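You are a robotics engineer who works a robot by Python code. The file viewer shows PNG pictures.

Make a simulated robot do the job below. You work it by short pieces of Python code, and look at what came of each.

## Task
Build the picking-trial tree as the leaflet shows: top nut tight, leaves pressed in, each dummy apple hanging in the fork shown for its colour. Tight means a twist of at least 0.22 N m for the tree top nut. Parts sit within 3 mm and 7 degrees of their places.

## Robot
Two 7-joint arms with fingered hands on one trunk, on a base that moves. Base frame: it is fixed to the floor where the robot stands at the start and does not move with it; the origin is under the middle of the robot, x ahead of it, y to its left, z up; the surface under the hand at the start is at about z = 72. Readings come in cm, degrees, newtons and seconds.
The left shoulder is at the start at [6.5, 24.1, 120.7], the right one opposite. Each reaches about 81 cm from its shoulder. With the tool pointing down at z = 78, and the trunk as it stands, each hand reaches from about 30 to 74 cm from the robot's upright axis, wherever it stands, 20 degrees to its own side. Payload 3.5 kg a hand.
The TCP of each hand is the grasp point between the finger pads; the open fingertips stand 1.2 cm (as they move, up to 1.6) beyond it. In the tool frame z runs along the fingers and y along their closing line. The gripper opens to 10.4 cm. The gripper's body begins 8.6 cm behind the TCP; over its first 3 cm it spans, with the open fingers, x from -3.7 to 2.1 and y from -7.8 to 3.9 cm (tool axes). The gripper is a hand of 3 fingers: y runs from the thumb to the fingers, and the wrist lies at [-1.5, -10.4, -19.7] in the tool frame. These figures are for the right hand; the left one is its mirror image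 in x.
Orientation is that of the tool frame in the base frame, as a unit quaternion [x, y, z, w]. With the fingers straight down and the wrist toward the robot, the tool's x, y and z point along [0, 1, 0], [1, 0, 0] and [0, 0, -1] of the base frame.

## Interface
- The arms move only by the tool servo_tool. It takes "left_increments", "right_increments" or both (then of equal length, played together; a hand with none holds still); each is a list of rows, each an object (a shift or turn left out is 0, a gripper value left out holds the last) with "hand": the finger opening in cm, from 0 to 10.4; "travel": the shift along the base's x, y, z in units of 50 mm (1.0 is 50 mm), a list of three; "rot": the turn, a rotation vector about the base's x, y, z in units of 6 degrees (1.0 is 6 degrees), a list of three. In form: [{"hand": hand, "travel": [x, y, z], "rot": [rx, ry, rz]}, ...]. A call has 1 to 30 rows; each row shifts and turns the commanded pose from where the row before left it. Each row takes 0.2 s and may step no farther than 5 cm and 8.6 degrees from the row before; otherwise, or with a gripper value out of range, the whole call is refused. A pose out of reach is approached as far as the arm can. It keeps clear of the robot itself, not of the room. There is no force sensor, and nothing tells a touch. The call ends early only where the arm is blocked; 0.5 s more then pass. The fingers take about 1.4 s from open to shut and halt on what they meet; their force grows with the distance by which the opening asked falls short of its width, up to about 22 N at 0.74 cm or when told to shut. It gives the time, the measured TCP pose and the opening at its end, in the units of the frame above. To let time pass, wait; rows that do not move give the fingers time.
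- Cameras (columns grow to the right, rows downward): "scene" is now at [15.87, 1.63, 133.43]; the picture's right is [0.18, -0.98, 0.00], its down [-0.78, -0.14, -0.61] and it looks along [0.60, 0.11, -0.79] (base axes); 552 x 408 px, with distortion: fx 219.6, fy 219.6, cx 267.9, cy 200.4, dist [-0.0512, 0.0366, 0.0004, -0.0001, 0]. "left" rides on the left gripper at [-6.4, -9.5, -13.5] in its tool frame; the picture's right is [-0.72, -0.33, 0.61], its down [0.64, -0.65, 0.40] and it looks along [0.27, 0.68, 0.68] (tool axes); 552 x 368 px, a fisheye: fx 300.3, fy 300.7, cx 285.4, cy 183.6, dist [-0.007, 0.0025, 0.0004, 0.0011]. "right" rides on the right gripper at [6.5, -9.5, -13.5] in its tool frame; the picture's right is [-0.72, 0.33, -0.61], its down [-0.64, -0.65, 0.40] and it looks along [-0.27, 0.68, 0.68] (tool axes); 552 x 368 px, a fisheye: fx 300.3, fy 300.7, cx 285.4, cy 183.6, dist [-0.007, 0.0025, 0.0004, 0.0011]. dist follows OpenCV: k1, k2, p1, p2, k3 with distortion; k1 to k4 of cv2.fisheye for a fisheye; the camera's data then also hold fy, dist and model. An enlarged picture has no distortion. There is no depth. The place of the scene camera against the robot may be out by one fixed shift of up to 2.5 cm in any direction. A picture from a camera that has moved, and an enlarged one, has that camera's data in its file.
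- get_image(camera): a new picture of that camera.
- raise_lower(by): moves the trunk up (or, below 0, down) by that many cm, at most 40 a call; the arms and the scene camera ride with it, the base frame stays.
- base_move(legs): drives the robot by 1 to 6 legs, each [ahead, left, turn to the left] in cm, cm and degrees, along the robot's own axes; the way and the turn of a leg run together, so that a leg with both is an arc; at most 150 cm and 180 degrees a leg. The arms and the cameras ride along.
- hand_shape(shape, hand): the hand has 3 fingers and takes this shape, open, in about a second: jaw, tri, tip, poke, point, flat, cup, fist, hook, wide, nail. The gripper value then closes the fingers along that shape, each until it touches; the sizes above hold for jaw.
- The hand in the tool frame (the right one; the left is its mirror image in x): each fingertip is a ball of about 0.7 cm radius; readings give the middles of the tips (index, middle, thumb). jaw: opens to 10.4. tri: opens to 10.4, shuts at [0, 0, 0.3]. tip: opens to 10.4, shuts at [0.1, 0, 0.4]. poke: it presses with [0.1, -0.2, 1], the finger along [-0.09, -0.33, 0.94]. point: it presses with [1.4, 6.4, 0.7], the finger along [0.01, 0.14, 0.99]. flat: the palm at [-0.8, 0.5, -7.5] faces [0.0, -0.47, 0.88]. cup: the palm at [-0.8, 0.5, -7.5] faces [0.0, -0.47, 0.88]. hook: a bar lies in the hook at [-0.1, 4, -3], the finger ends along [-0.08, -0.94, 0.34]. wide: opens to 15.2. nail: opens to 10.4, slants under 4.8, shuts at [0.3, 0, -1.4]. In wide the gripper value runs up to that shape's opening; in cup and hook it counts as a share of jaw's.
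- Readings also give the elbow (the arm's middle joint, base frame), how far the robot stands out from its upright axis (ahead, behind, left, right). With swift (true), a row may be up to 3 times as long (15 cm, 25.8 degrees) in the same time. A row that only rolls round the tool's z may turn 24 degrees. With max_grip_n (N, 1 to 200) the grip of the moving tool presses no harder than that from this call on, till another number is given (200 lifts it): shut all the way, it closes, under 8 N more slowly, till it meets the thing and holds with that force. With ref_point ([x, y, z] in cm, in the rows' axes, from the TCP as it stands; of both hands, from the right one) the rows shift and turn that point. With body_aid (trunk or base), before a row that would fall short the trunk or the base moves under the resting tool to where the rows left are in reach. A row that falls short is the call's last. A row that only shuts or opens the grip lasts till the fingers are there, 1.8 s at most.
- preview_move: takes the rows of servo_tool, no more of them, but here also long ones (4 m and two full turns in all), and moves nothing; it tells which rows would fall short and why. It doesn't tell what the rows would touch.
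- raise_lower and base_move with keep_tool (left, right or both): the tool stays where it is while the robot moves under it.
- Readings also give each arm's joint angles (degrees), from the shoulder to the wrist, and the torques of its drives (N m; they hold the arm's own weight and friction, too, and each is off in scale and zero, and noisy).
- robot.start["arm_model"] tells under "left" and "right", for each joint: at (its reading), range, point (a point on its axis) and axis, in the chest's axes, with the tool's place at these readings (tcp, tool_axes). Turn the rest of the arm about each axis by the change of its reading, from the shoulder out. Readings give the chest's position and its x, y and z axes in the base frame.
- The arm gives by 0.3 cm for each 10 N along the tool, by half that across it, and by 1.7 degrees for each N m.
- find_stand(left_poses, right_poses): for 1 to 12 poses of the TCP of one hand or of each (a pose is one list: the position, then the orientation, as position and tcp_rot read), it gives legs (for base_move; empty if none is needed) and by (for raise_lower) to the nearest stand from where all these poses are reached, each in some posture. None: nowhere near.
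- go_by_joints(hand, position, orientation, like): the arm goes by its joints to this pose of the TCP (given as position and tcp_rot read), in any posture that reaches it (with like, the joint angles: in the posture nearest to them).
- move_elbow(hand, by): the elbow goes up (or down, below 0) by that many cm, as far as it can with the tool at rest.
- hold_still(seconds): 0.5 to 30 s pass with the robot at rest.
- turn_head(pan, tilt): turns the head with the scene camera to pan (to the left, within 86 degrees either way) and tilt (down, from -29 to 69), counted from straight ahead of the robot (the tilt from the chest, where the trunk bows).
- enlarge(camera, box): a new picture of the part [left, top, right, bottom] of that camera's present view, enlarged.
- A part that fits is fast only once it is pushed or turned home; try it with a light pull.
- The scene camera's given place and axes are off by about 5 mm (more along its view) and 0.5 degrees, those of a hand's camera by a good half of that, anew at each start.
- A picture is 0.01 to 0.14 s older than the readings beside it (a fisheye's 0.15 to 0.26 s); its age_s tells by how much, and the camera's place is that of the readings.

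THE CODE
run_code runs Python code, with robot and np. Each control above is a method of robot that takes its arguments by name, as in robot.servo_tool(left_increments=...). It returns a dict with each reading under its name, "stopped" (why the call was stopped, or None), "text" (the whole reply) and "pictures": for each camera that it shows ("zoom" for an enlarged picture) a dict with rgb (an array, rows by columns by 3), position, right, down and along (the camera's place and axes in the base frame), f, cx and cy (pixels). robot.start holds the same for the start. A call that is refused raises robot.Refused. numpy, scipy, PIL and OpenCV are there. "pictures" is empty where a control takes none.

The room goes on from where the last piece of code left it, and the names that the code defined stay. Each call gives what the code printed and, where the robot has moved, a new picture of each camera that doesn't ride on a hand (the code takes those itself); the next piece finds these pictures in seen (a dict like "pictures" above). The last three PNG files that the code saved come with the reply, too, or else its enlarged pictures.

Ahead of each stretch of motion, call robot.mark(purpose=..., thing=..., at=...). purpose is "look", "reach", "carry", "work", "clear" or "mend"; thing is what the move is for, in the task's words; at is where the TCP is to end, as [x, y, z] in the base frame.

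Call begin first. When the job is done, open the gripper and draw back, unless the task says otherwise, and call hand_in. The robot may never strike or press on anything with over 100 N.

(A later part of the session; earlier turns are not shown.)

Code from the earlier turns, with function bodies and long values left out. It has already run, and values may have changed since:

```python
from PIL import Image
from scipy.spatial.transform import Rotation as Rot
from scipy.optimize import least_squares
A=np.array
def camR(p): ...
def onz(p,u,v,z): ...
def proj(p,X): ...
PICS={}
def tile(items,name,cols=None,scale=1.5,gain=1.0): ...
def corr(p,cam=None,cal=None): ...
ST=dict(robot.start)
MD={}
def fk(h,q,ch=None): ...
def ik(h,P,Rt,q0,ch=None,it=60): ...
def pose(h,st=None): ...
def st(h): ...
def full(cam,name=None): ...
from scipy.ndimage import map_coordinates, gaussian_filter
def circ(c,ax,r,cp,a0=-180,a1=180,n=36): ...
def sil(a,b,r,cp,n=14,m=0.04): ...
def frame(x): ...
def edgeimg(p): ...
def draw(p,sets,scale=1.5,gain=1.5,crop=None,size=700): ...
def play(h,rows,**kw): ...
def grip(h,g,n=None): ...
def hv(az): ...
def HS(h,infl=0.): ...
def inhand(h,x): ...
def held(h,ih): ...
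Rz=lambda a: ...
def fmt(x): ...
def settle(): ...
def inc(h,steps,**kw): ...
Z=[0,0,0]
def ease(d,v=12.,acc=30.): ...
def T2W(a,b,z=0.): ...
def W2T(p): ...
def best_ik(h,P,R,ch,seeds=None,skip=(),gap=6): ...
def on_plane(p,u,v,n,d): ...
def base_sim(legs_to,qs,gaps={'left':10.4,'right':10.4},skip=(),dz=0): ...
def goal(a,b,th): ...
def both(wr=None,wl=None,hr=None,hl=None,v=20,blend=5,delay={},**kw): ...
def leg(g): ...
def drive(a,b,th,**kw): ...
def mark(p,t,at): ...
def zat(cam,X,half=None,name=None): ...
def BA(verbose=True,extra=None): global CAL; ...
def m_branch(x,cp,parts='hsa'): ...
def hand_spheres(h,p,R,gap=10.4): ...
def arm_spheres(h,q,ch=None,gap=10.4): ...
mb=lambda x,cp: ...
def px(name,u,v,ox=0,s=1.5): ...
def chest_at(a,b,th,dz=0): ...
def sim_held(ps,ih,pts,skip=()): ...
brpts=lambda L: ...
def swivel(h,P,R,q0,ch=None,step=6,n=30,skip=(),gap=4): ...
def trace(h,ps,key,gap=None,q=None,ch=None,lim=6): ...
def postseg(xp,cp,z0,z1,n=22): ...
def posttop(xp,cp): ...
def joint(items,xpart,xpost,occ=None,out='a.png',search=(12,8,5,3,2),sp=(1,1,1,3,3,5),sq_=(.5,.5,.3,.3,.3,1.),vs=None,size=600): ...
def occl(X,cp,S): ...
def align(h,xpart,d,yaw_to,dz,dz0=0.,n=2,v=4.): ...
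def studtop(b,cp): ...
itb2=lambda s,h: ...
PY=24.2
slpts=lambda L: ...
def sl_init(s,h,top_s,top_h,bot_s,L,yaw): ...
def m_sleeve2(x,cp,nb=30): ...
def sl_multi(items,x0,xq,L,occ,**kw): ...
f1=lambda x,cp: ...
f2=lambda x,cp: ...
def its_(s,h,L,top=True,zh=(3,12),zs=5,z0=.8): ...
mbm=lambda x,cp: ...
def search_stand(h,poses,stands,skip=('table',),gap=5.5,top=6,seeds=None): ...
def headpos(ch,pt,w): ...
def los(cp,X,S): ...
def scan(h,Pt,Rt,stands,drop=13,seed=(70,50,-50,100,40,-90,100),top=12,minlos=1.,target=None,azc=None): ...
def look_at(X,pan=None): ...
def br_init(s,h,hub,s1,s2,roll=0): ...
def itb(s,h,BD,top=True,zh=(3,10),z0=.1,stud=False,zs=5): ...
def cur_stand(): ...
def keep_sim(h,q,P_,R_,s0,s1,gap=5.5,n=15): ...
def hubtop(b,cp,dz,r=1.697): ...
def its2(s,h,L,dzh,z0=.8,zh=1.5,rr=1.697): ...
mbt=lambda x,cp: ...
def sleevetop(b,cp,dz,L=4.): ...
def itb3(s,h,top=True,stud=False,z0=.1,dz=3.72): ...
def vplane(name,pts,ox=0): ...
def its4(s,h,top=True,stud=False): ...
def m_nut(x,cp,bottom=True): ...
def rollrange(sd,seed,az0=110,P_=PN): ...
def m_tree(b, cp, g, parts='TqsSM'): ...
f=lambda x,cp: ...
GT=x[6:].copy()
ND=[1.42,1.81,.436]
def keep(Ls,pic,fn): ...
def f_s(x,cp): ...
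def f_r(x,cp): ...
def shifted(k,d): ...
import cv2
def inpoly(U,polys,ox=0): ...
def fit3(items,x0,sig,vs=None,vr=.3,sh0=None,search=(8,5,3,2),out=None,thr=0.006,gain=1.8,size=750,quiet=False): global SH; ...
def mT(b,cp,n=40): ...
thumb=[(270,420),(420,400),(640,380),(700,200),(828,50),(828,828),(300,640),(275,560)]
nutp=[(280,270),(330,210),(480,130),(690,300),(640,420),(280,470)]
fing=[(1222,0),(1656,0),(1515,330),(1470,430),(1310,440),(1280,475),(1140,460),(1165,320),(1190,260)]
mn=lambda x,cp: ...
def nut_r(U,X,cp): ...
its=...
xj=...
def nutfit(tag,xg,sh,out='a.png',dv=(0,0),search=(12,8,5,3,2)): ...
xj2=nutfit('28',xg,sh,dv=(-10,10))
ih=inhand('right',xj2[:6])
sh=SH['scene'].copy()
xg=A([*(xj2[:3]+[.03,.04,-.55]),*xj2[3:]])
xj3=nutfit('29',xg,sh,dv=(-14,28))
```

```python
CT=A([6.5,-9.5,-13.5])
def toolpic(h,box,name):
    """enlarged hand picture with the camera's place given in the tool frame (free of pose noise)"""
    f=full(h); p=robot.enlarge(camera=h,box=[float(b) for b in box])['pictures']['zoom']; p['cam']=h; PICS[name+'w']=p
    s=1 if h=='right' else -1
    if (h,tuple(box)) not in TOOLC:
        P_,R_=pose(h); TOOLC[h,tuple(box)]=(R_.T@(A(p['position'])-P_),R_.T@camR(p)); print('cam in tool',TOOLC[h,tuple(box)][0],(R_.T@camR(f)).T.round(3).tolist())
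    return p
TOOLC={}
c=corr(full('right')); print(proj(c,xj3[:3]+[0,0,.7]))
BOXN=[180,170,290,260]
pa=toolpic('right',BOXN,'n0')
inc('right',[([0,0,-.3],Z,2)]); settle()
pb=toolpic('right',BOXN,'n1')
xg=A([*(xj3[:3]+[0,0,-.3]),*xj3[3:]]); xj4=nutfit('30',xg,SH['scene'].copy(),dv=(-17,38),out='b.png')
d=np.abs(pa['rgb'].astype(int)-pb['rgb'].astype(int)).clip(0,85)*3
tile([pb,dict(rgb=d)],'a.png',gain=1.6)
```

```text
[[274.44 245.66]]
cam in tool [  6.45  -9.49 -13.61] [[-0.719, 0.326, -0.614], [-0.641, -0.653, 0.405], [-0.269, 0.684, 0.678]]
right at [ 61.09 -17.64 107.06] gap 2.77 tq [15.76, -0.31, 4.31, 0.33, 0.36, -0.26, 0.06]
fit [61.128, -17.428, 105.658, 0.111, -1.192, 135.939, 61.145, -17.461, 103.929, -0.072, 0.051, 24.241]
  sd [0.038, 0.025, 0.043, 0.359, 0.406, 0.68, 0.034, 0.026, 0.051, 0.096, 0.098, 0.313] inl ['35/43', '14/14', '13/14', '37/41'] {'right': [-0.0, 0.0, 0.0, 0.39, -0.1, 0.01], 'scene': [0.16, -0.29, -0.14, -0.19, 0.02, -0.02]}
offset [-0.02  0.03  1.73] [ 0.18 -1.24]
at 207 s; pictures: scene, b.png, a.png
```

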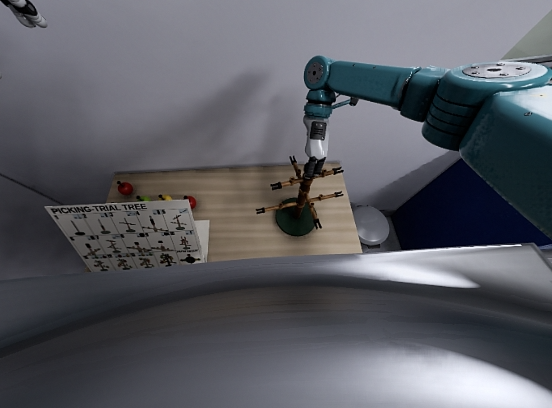

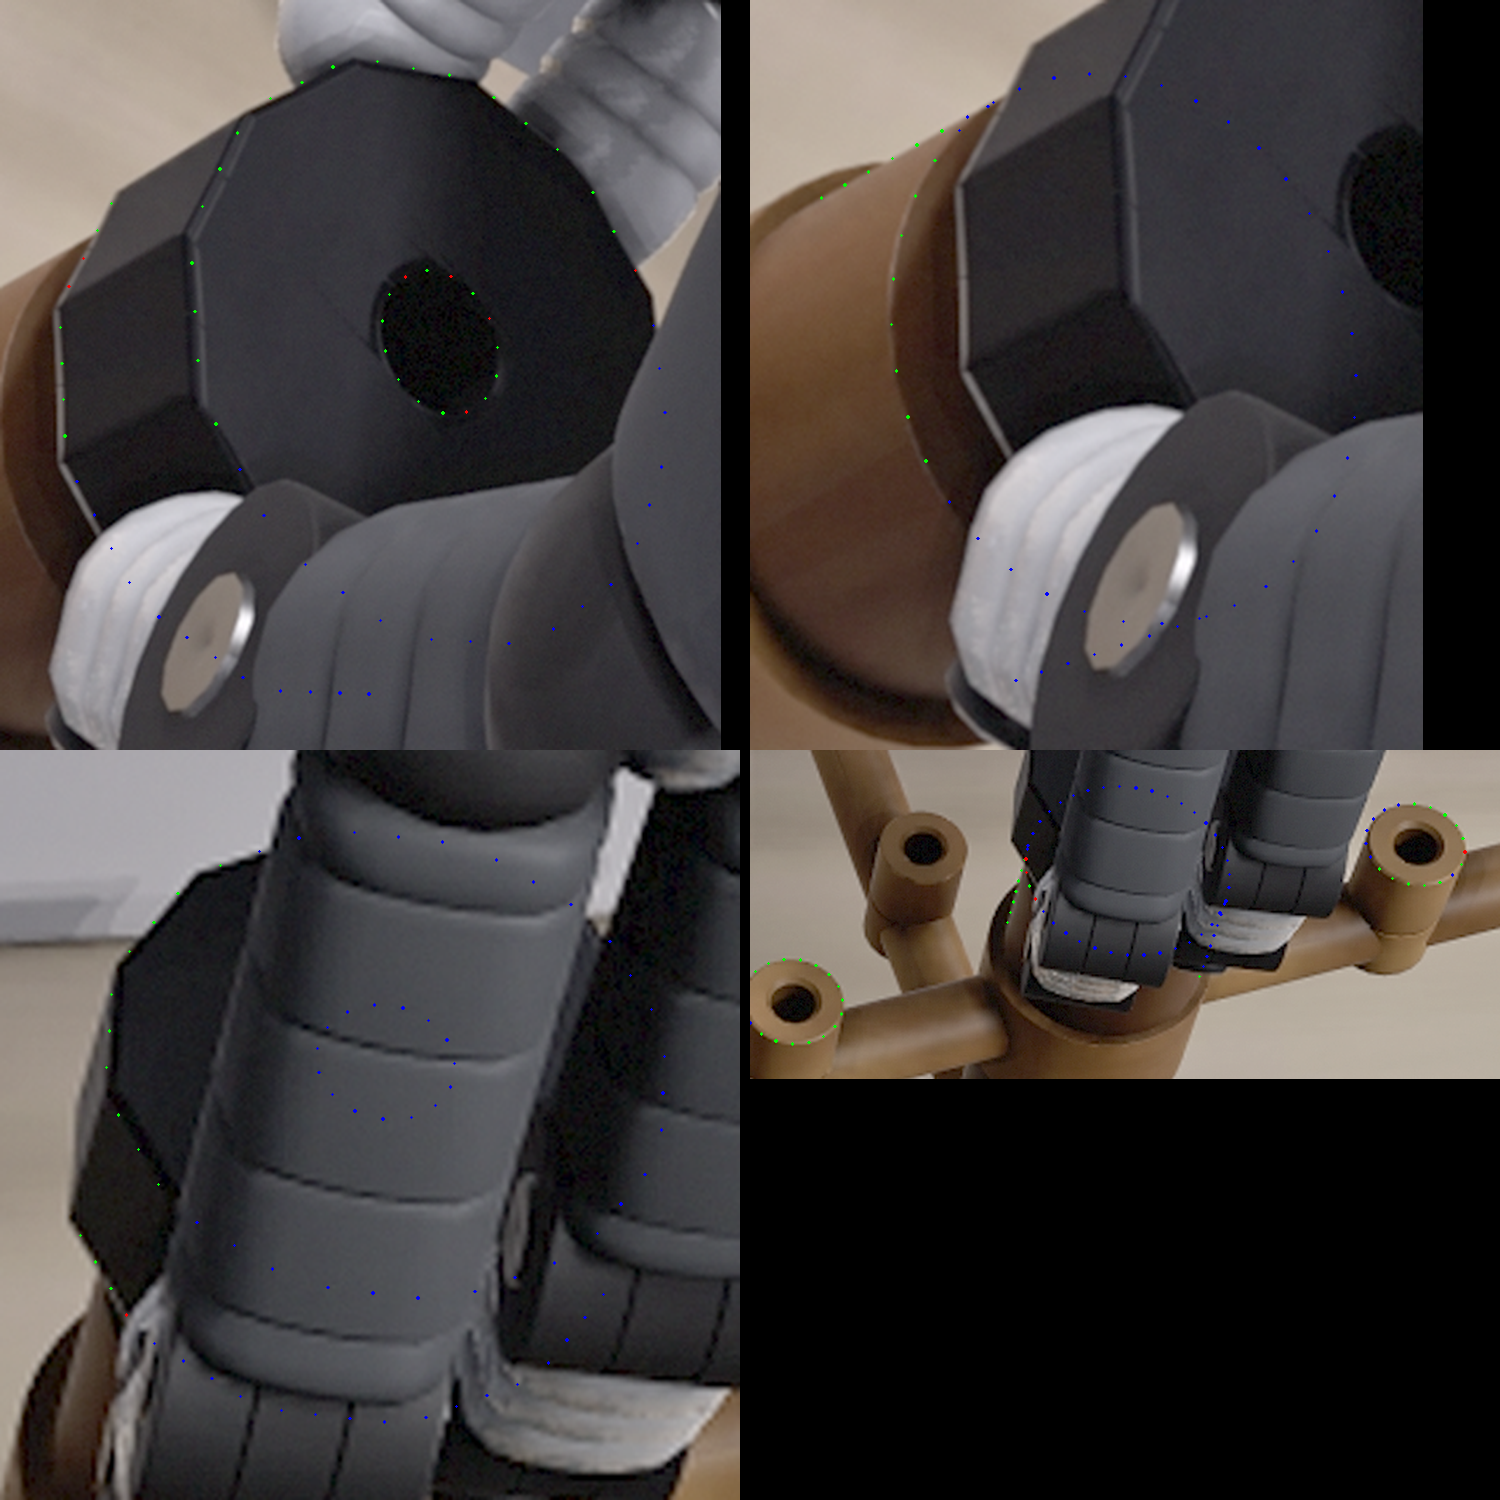

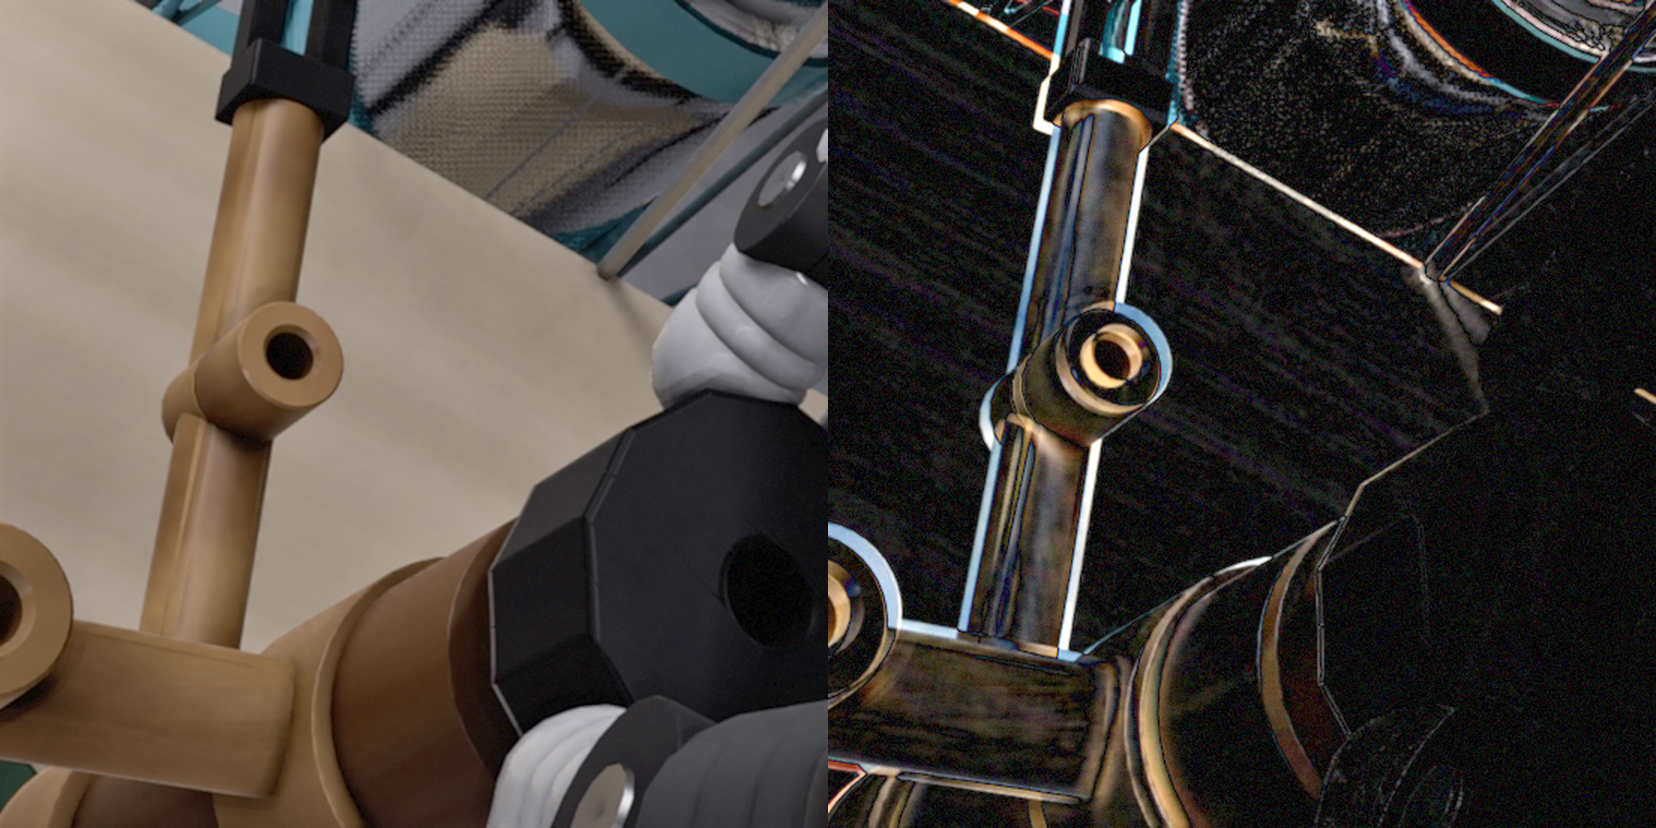

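```python
BOXN=[222,198,327,293]
def nutstep(dz,tag,xprev,dv):
    pa=toolpic('right',BOXN,'n0')
    inc('right',[([0,0,dz],Z,2)]); settle()
    pb=toolpic('right',BOXN,'n1')
    xg=A([*(xprev[:3]+[0,0,dz*.7]),*xprev[3:]]); x=nutfit(tag,xg,SH['scene'].copy(),dv=dv,out=None)
    d=np.abs(pa['rgb'].astype(int)-pb['rgb'].astype(int)).clip(0,85)*3
    tile([pb,dict(rgb=d)],'a.png',gain=1.6); return x
xj5=nutstep(-.4,'31',xj4,(-20,52))
```

```text
cam in tool [  6.52  -9.5  -13.44] [[-0.719, 0.327, -0.614], [-0.641, -0.653, 0.403], [-0.269, 0.683, 0.679]]
right at [ 61.07 -17.59 106.54] gap 2.77 tq [15.72, -0.59, 4.48, 0.83, 0.51, -0.01, -0.02]
fit [61.135, -17.404, 105.265, -1.99, -0.908, 135.935, 61.053, -17.394, 104.028, -0.055, 0.058, 24.287]
  sd [0.041, 0.025, 0.047, 0.406, 0.493, 0.671, 0.064, 0.03, 0.093, 0.098, 0.099, 0.316] inl ['30/40', '3/3', '13/14', '33/37'] {'right': [0.0, -0.0, -0.0, 0.11, 0.01, 0.01], 'scene': [0.08, -0.22, -0.07, -0.24, -0.08, -0.01]}
offset [ 0.08 -0.01  1.24] [-1.94 -0.97]
at 208 s; pictures: scene, a.png
```

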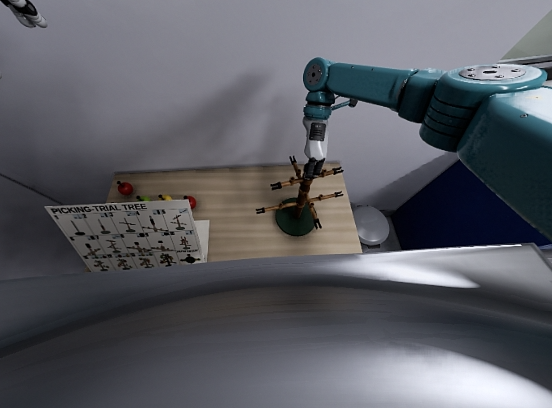

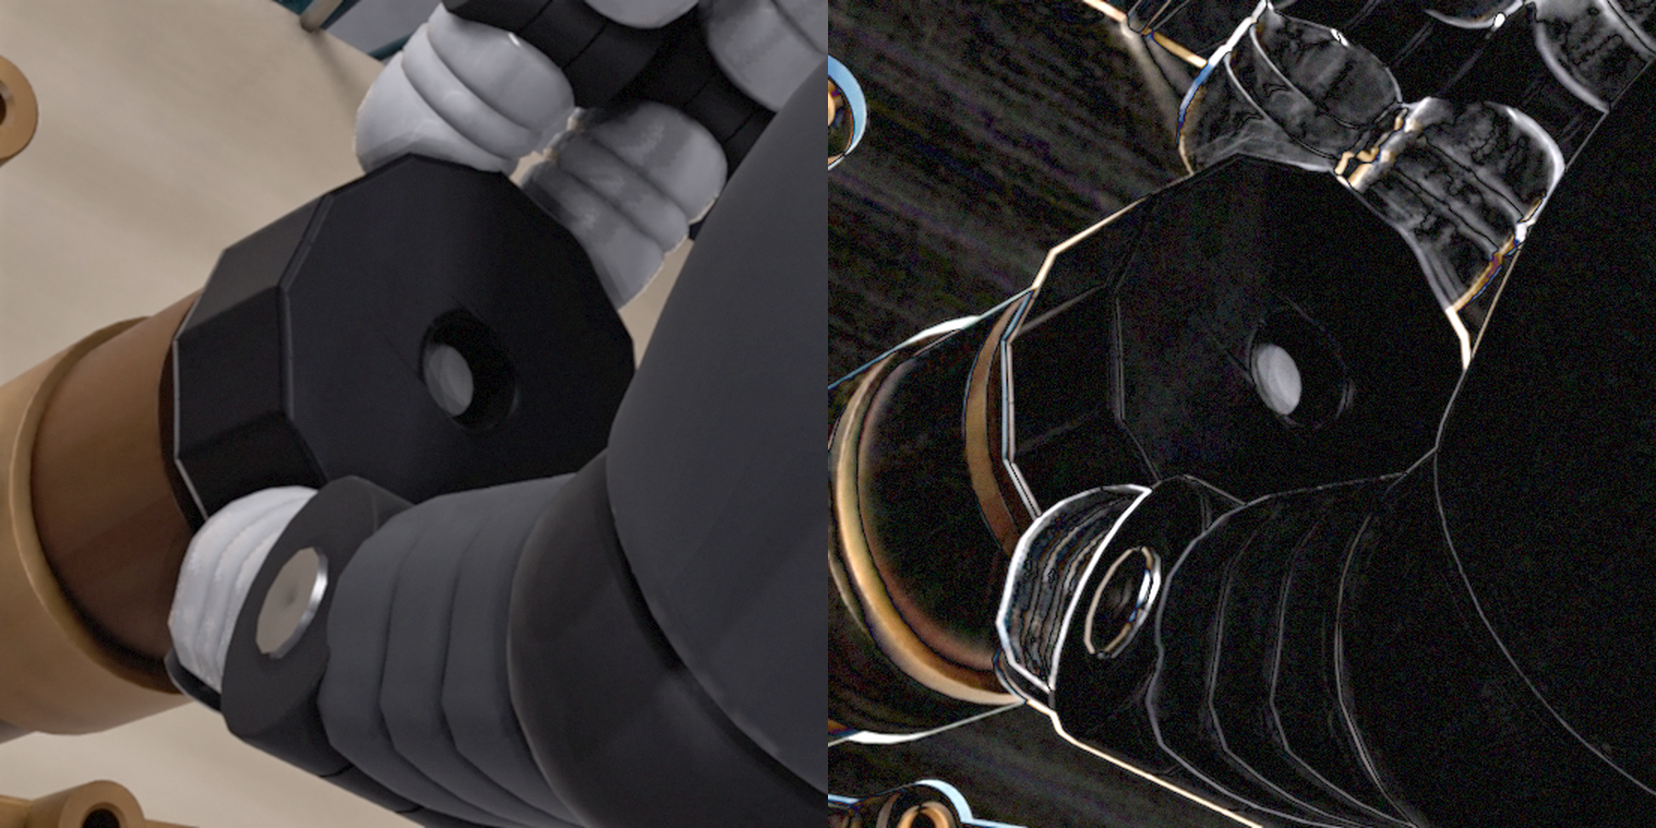

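```python
p,R=pose('right'); NT=A([-.25,-.07,0])
for tot in (150,180,200,220,240):
    n=int(np.ceil(tot/8.5)); rows=[dict(rot=[0,0,-tot/n/6]) for _ in range(n)]
    print(tot,robot.preview_move(right_increments=rows)['text'].split('\n')[0][:300])
ps=[(p,Rz(-t)@R) for t in np.arange(5,221,5)]
q=A(ST['right_joint angles'])
for P_,R_ in ps[3::4]:
    q,e=ik('right',P_,R_,q); print(round(e,2),q.round(0),fk('right',q)[2][3].round(0))
print(MD['right']['rng'].T)
```

```text
150 every row is in reach
180 every row is in reach
200 every row is in reach
220 every row is in reach
240 every row is in reach
0.0 [  71.   22.  -92.   57.  114.  -87. -116.] [ 52. -38. 135.]
0.0 [ 69.  30. -90.  67. 115. -75. -99.] [ 52. -42. 135.]
0.0 [ 68.  38. -90.  78. 113. -61. -80.] [ 50. -46. 135.]
0.0 [ 68.  44. -93.  89. 106. -46. -57.] [ 49. -49. 136.]
0.0 [  71.   48. -100.   99.   86.  -32.  -21.] [ 49. -51. 137.]
0.01 [ 68.  50. -98. 107.  52. -35.  25.] [ 48. -52. 136.]
0.01 [ 59.  49. -90. 113.  32. -51.  54.] [ 47. -51. 134.]
0.0 [ 55.  44. -85. 115.  22. -69.  74.] [ 47. -50. 131.]
0.0 [ 52.  37. -82. 114.  18. -86.  90.] [ 47. -47. 129.]
0.02 [  49.   30.  -79.  109.   17. -101.  104.] [ 47. -43. 128.]
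0.01 [  48.   23.  -74.  101.   18. -113.  116.] [ 47. -40. 126.]
[[ -66.  -23. -147.    2. -164. -115. -172.]
 [ 170.  147.  147.  144.  164.  115.  172.]]
at 208 s; pictures: scene
```

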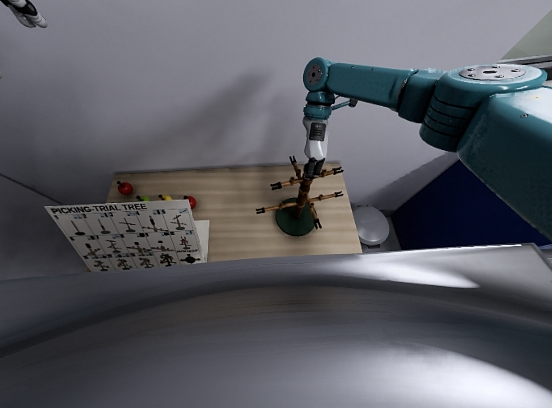

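```python
def tpt(r,side,z): return A([61.03,-17.18,z])+r*hv(PY+side)
FK={'topL':tpt(9,90,101.3),'topR':tpt(9,-90,101.3),'midN':tpt(11.5,180,94.5),'midF':tpt(11.5,0,94.5),'lonL':tpt(14.3,90,85.3),'lonR':tpt(14.3,-90,85.3)}
def treepic():
    return robot.enlarge(camera='scene',box=TBOX)['pictures']['zoom']
def treeref():
    global TBOX,TREF
    c=corr(full('scene')); U=proj(c,A(list(FK.values()))); m=(U.min(0)+U.max(0))/2; hw=max((U.max(0)-U.min(0))*[1,1.35])/2+8
    TBOX=[float(m[0]-hw),float(m[1]-hw*.74),float(m[0]+hw),float(m[1]+hw*.74)]; TREF=treepic(); TREF['cam']='scene'; TREF['heading']=ST['robot x, y, heading'][2]
def treeshift(show=True):
    p=treepic(); c=corr(TREF); g0=cv2.cvtColor(TREF['rgb'].astype(np.uint8),cv2.COLOR_RGB2GRAY).astype(np.float32); g1=cv2.cvtColor(p['rgb'].astype(np.uint8),cv2.COLOR_RGB2GRAY).astype(np.float32); o={}
    P=60; g0=cv2.copyMakeBorder(g0,P,P,P,P,cv2.BORDER_REPLICATE); g1=cv2.copyMakeBorder(g1,P,P,P,P,cv2.BORDER_REPLICATE)
    for k,X in FK.items():
        u,v=(proj(c,X)[0]+P).round().astype(int); h=20; s=35
        M=cv2.matchTemplate(g1[v-h-s:v+h+s,u-h-s:u+h+s],g0[v-h:v+h,u-h:u+h],cv2.TM_CCOEFF_NORMED); j,i=np.unravel_index(M.argmax(),M.shape)
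        if M.max()<.7 or not(0<i<2*s and 0<j<2*s): continue
        du=i-s+.5*(M[j,i-1]-M[j,i+1])/(M[j,i-1]-2*M[j,i]+M[j,i+1]); dv=j-s+.5*(M[j-1,i]-M[j+1,i])/(M[j-1,i]-2*M[j,i]+M[j+1,i])
        o[k]=(onz(c,u-P+du,v-P+dv,X[2])-onz(c,u-P,v-P,X[2]))[:2]
    if len(o)>=2:
        Am=[];bm=[]
        for k,d in o.items():
            r=FK[k]-[61.03,-17.18,0]; Am+=[[1,0,-r[1]],[0,1,r[0]]]; bm+=list(d)
        s=np.linalg.lstsq(A(Am),A(bm),rcond=None)[0]; print('tree shift',s[:2].round(2),'yaw',round(np.degrees(s[2]),1),{k:v.round(2).tolist() for k,v in o.items()} if show else '')
    return p
treeref()
mark('work','tree top nut',[61.1,-17.4,106.4])
def roll(h,deg,dz=0.,step=8.,dxy=(0,0),ref=None,**kw):
    p,R=pose(h); r=R@(NT if ref is None else ref); n=max(1,int(np.ceil(abs(deg)/step))); rows=[]
    w=np.ones(n)
    if n>=5: w=np.r_[.5,np.ones(n-1),.5]
    w/=w.sum(); t=0
    for k in w:
        d=-(Rz(t+k*deg)@r-Rz(t)@r)+A([dxy[0],dxy[1],dz])*k; t+=k*deg
        rows.append(dict(travel=[float(v)/5 for v in d],rot=[0,0,float(k*deg/6)]))
    r=play(h,rows,**kw); p,R=pose(h); print('az',round(np.degrees(np.arctan2(R[1,1],R[0,1]))%360+90,1),'p',p,'gap',ST[h+'_finger_gap'],'q',A(ST[h+'_joint angles']).round(0),'tq',ST[h+'_joint torques'],'t',ST['t']); return r
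pa=toolpic('right',BOXN,'n0')
roll('right',-60,-.06,step=7); settle()
pb=toolpic('right',BOXN,'n1'); pt=treeshift()
tile([pa,pb,TREF,pt],'a.png',gain=1.6,cols=2,scale=1.3)
```

```text
az 209.5 p [ 60.78 -17.33 106.57] gap 2.75 q [ 69.  38. -92.  79. 114. -60. -80.] tq [15.35, 2.28, 7.05, 0.96, 0.23, 0.74, 0.03] t 210.1
tree shift [-0.   -0.04] yaw -0.0 {'topL': [0.01, -0.05], 'topR': [-0.0, -0.05], 'midN': [-0.02, -0.04], 'midF': [-0.03, -0.04], 'lonL': [0.01, -0.04], 'lonR': [0.0, -0.04]}
at 211 s; pictures: scene, a.png
```

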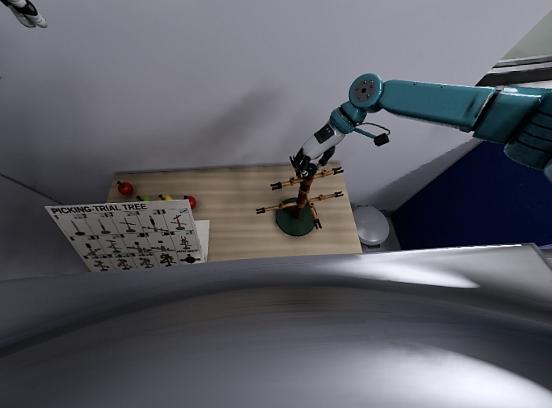

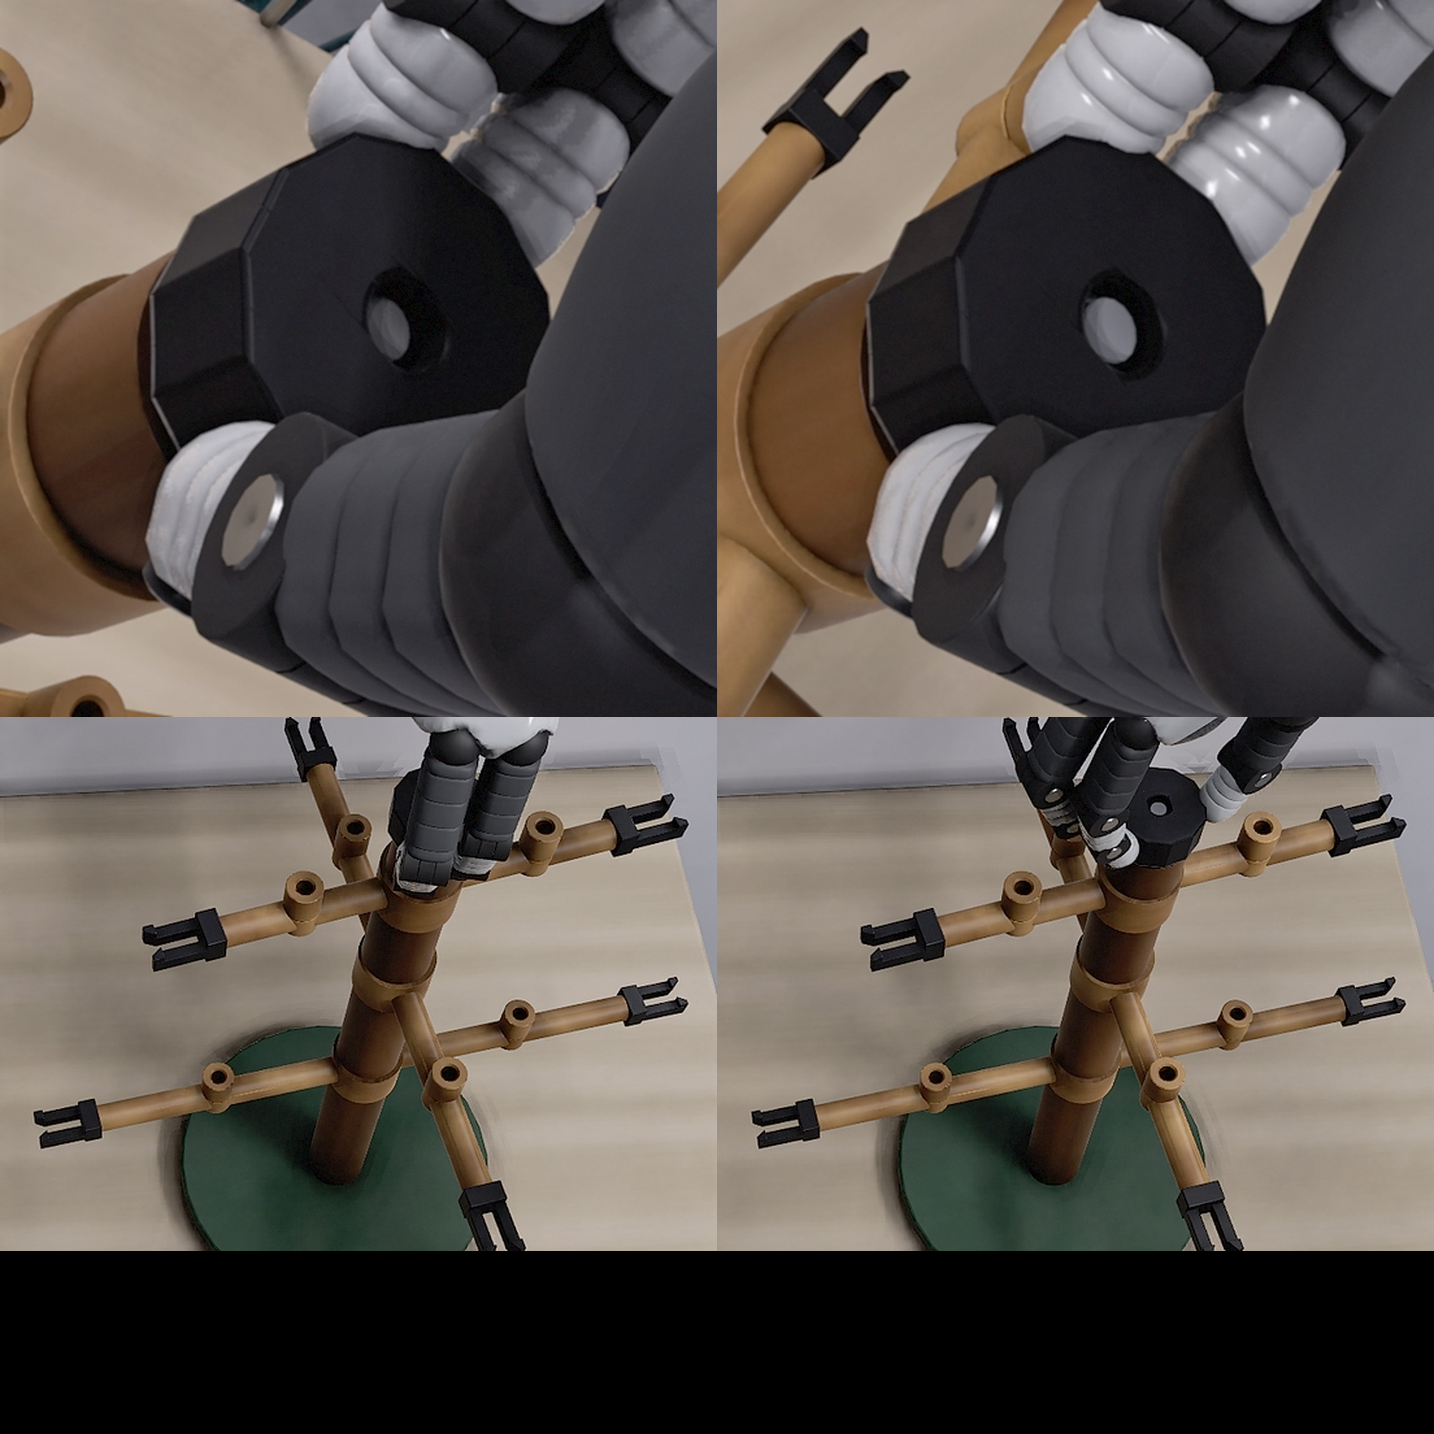

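```python
def m_nuttop(x,cp):
    return m_nut([*x[:6],*ND],cp)
def nutmeas(yaw,dzg,out='a.png',hand=True):
    zat('scene',[61.1,-17.15,105],16,'sN'); S=HS('right',-.05)
    def mod(x,cp):  # x: tree xyz, nut dx dy dz, tilt, yaw
        b=[*x[:3],0,0,x[9]]; n=[*(x[:3]+x[3:6]),*x[6:9]]
        return m_nuttop(n,cp)+m_tree(b,cp,GT,'sS')
    its=[('sN',mod,lambda U,X,cp:occl(X,cp,S))]
    x=fit3(its,[61.03,-17.18,104.05,0,0,dzg,0,0,yaw,24.2],[.3,.3,.1,.04,.04,.3,1.5,1.5,8,1],vs={'scene':.001},vr=.001,out=out,search=(12,8,5,3,2),size=800)
    print('nut bottom over sleeve top',round(x[5]-GT[2],3),'yaw mod30',round(x[8]%30,1)); return x
xm=nutmeas(76,1.15)
```

```text
fit [61.033, -17.184, 104.012, 0.01, 0.013, 1.199, 0.833, 1.12, 76.68, 24.197]
  sd [0.031, 0.007, 0.043, 0.036, 0.012, 0.049, 0.363, 0.253, 0.738, 0.051] inl ['85/94'] {'scene': [-0.0, -0.0, 0.0, -0.0, -0.0, 0.0]}
nut bottom over sleeve top 0.522 yaw mod30 16.7
at 211 s; pictures: a.png
```

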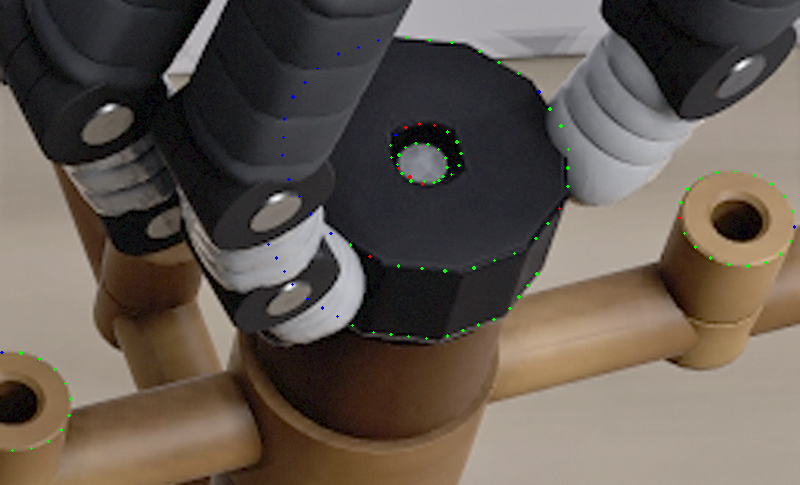

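```python
roll('right',-80,-.12,step=8.3); settle()
pb2=toolpic('right',BOXN,'n1'); pt=treeshift(False)
xm=nutmeas(76.7-80,1.1,out='b.png')
tile([pb,pb2],'a.png',gain=1.6,cols=2,scale=1.3)
```

```text
az 129.6 p [ 61.04 -16.81 106.48] gap 2.81 q [ 59.  48. -89. 112.  31. -52.  54.] tq [11.58, 4.07, 6.38, 0.42, -1.04, -0.39, -0.1] t 213.1
tree shift [ 0.13 -0.07] yaw -0.0 
fit [61.034, -17.188, 104.014, 0.01, -0.009, 1.17, -0.116, 0.997, -2.33, 24.199]
  sd [0.044, 0.008, 0.06, 0.038, 0.011, 0.05, 0.41, 0.389, 0.829, 0.111] inl ['66/79'] {'scene': [-0.0, 0.0, 0.0, -0.0, 0.0, -0.0]}
nut bottom over sleeve top 0.493 yaw mod30 27.7
at 214 s; pictures: scene, b.png, a.png
```

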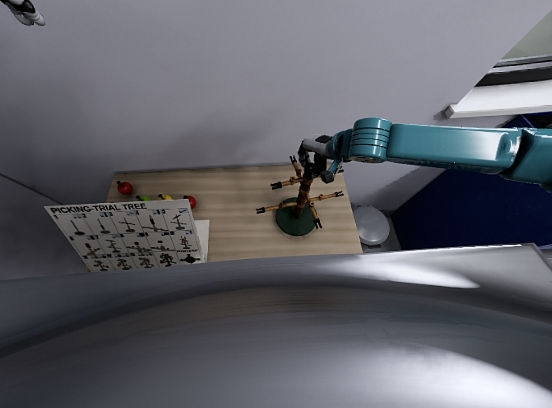

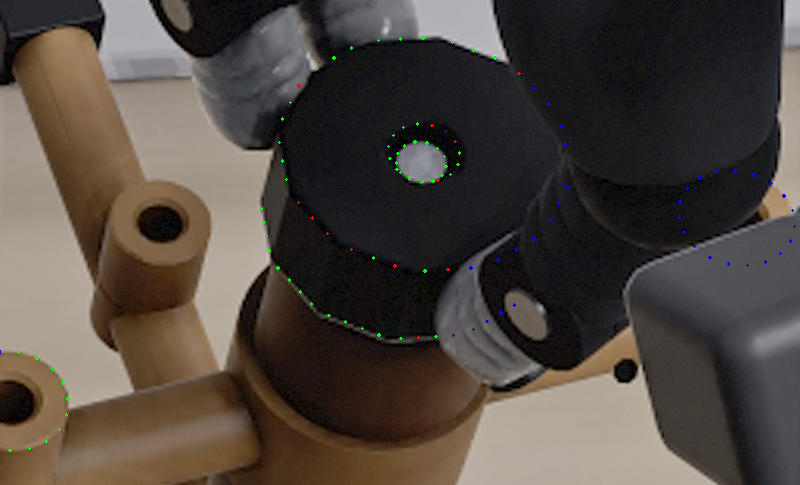

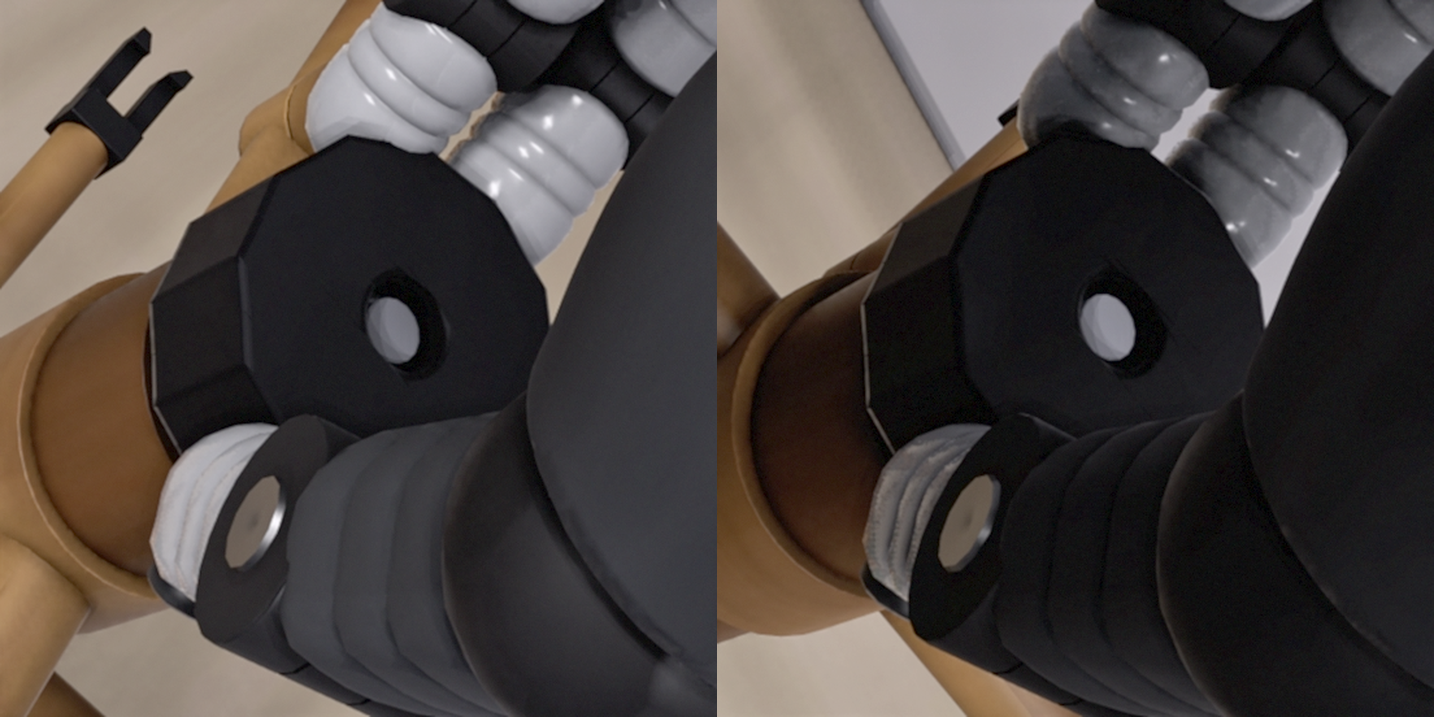

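```python
NT=A([-.28,-.07,0])
roll('right',-70,-.025,step=8.5); settle()
pb3=toolpic('right',BOXN,'n1'); pt=treeshift(False)
for tot in (220,240,260):
    n=int(np.ceil(tot/20)); rows=[dict(rot=[0,0,tot/n/6]) for _ in range(n)]
    try: print(tot,robot.preview_move(right_increments=rows)['text'].split('\n')[0][:300])
    except robot.Refused as e: print(e)
tile([pb2,pb3,pt],'a.png',gain=1.6,cols=3,scale=1.1)
```

```text
az 419.6 p [ 61.39 -17.03 106.54] gap 2.82 q [  50.   26.  -77.  104.   19. -107.  111.] tq [10.32, 1.69, 4.69, 2.3, -0.53, -0.95, 0.04] t 215.9
tree shift [ 0.   -0.07] yaw -0.0 
220 every row is in reach
240 every row is in reach
260 every row is in reach
at 216 s; pictures: scene, a.png
```

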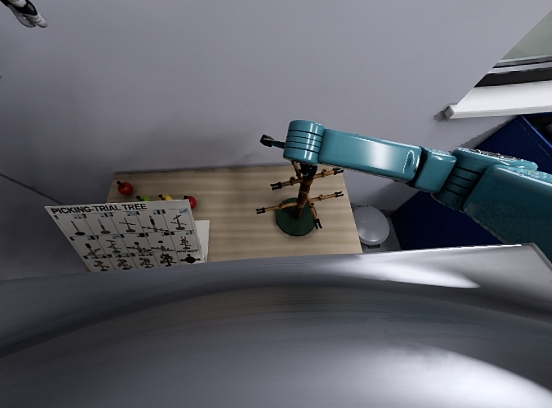

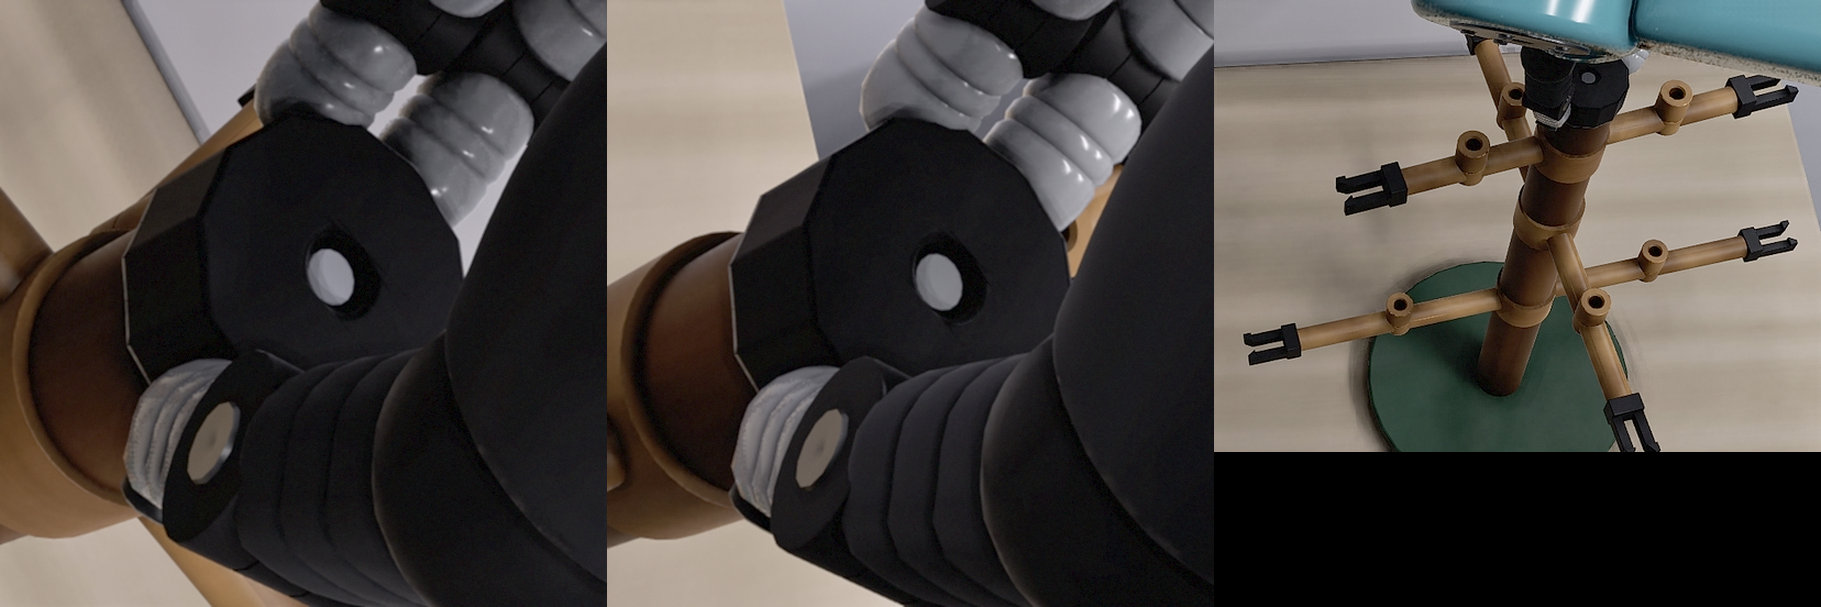

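```python
def backrows(h,deg,gap=5.6,step=19.,dz=0.):
    p,R=pose(h); r=R@NT; d=-(Rz(deg)@r-r); n=int(np.ceil((deg-16)/step))
    rows=[dict(hand=gap),dict(travel=[float(v)/10 for v in d],rot=[0,0,8/6])]+[dict(rot=[0,0,(deg-16)/n/6]) for _ in range(n)]+[dict(travel=[float(d[0])/10,float(d[1])/10,dz/5],rot=[0,0,8/6])]
    return rows
r=play('right',backrows('right',240)); st('right'); settle()
pb=toolpic('right',BOXN,'n1'); pt=treeshift(False)
xm=nutmeas(-2.3-70,1.15,out='b.png')
tile([pb3,pb,pt],'a.png',gain=1.6,cols=3,scale=1.1)
```

```text
right p [ 61.18 -17.47 106.4 ] z [-0.  0. -1.] y [-0.87 -0.5   0.  ] gap 5.48 q [  76.    8. -104.   49.  105. -102. -156.] elbow [ 52. -31. 137.] t 221.1
tree shift [ 0.01 -0.03] yaw -0.0 
fit [61.037, -17.187, 104.006, 0.003, -0.025, 1.155, -0.604, 1.041, -71.756, 24.2]
  sd [0.043, 0.007, 0.059, 0.038, 0.013, 0.051, 0.548, 0.408, 0.854, 0.102] inl ['56/68'] {'scene': [-0.0, 0.0, 0.0, -0.0, 0.0, 0.0]}
nut bottom over sleeve top 0.478 yaw mod30 18.2
at 222 s; pictures: scene, b.png, a.png
```

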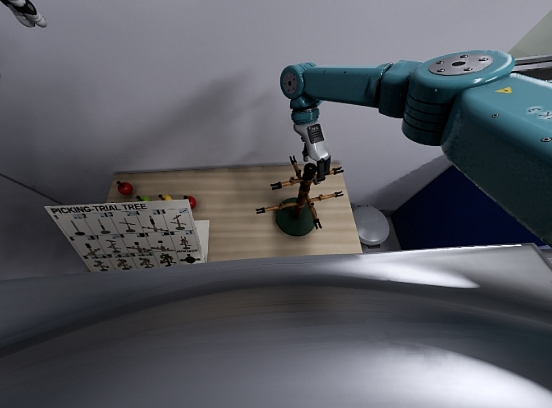

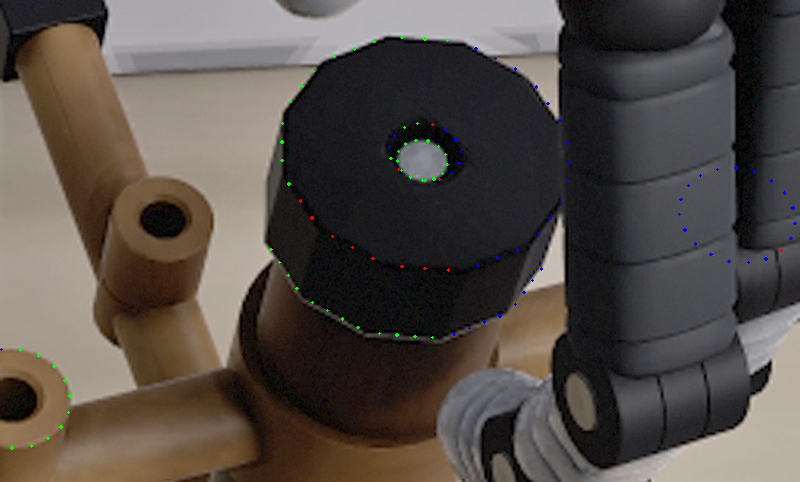

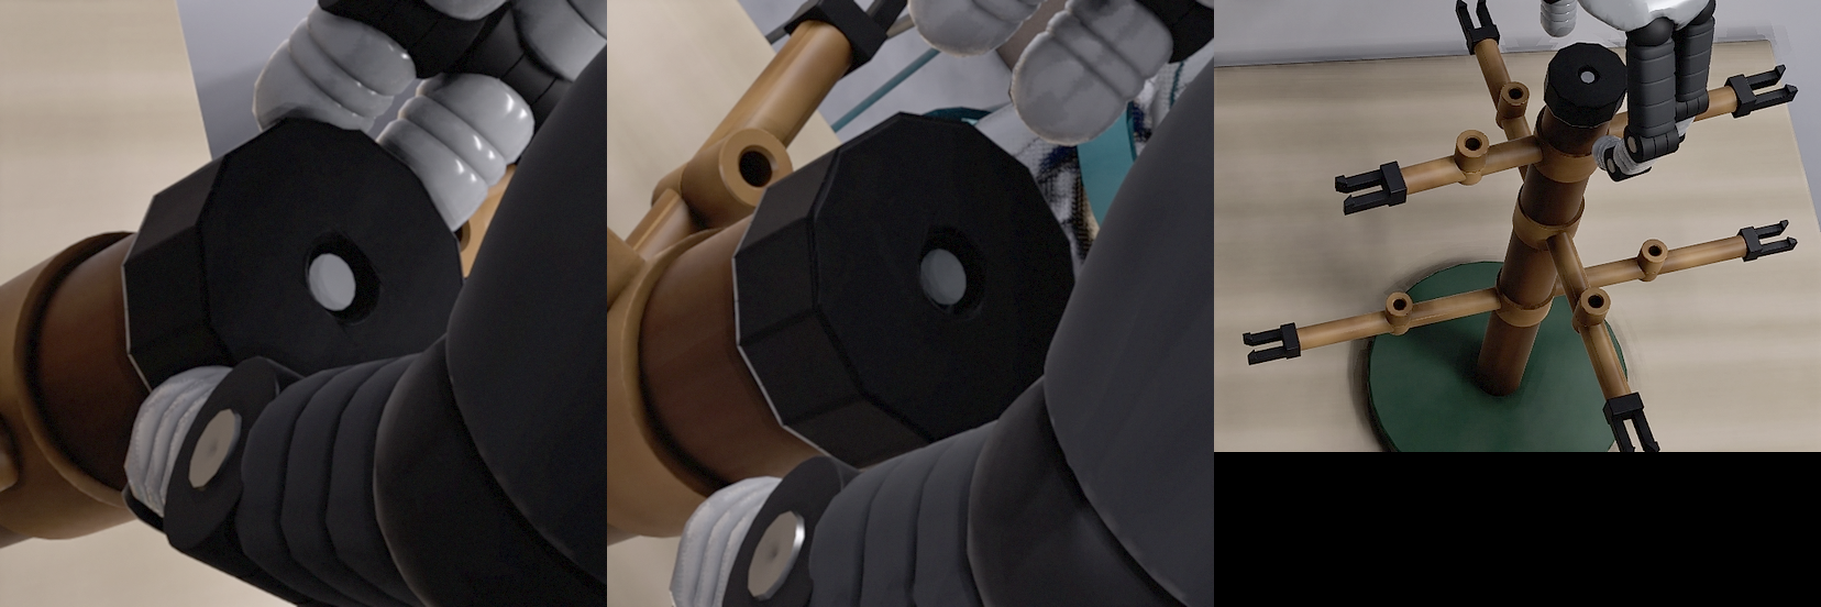

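```python
grip('right',0,8)
roll('right',-240,-.083,step=8.5); pt0=treeshift(False); pb3=toolpic('right',BOXN,'n1')
r=play('right',backrows('right',240)); st('right'); settle()
pb=toolpic('right',BOXN,'n1'); pt=treeshift(False)
xm=nutmeas(xm[8],xm[5]-.08,out='b.png')
tile([pb3,pb,pt],'a.png',gain=1.6,cols=3,scale=1.1)
```

```text
gap 2.8 [[0.63, 1.84, 0.46], [-1.11, 2.12, 0.35], [-0.03, -2.42, 0.3]] p [ 61.22 -17.5  106.39]
az 419.3 p [ 61.44 -16.94 106.27] gap 2.91 q [  52.   26.  -80.  104.   21. -106.  113.] tq [11.7, 0.83, 5.24, 2.82, -0.56, -1.07, 0.03] t 230.4
tree shift [-0.   -0.07] yaw -0.0 
right p [ 61.18 -17.45 106.6 ] z [ 0.  0. -1.] y [-0.87 -0.5  -0.  ] gap 5.48 q [  76.    8. -105.   49.  106. -101. -156.] elbow [ 52. -30. 137.] t 235.2
tree shift [-0.01 -0.02] yaw -0.0 
fit [61.023, -17.18, 104.04, -0.004, -0.008, 1.07, -0.042, 0.583, -70.045, 24.309]
  sd [0.046, 0.009, 0.063, 0.038, 0.017, 0.053, 0.694, 0.563, 1.062, 0.118] inl ['54/66'] {'scene': [0.0, 0.0, 0.0, -0.0, 0.0, -0.0]}
nut bottom over sleeve top 0.393 yaw mod30 20.0
at 236 s; pictures: scene, b.png, a.png
```

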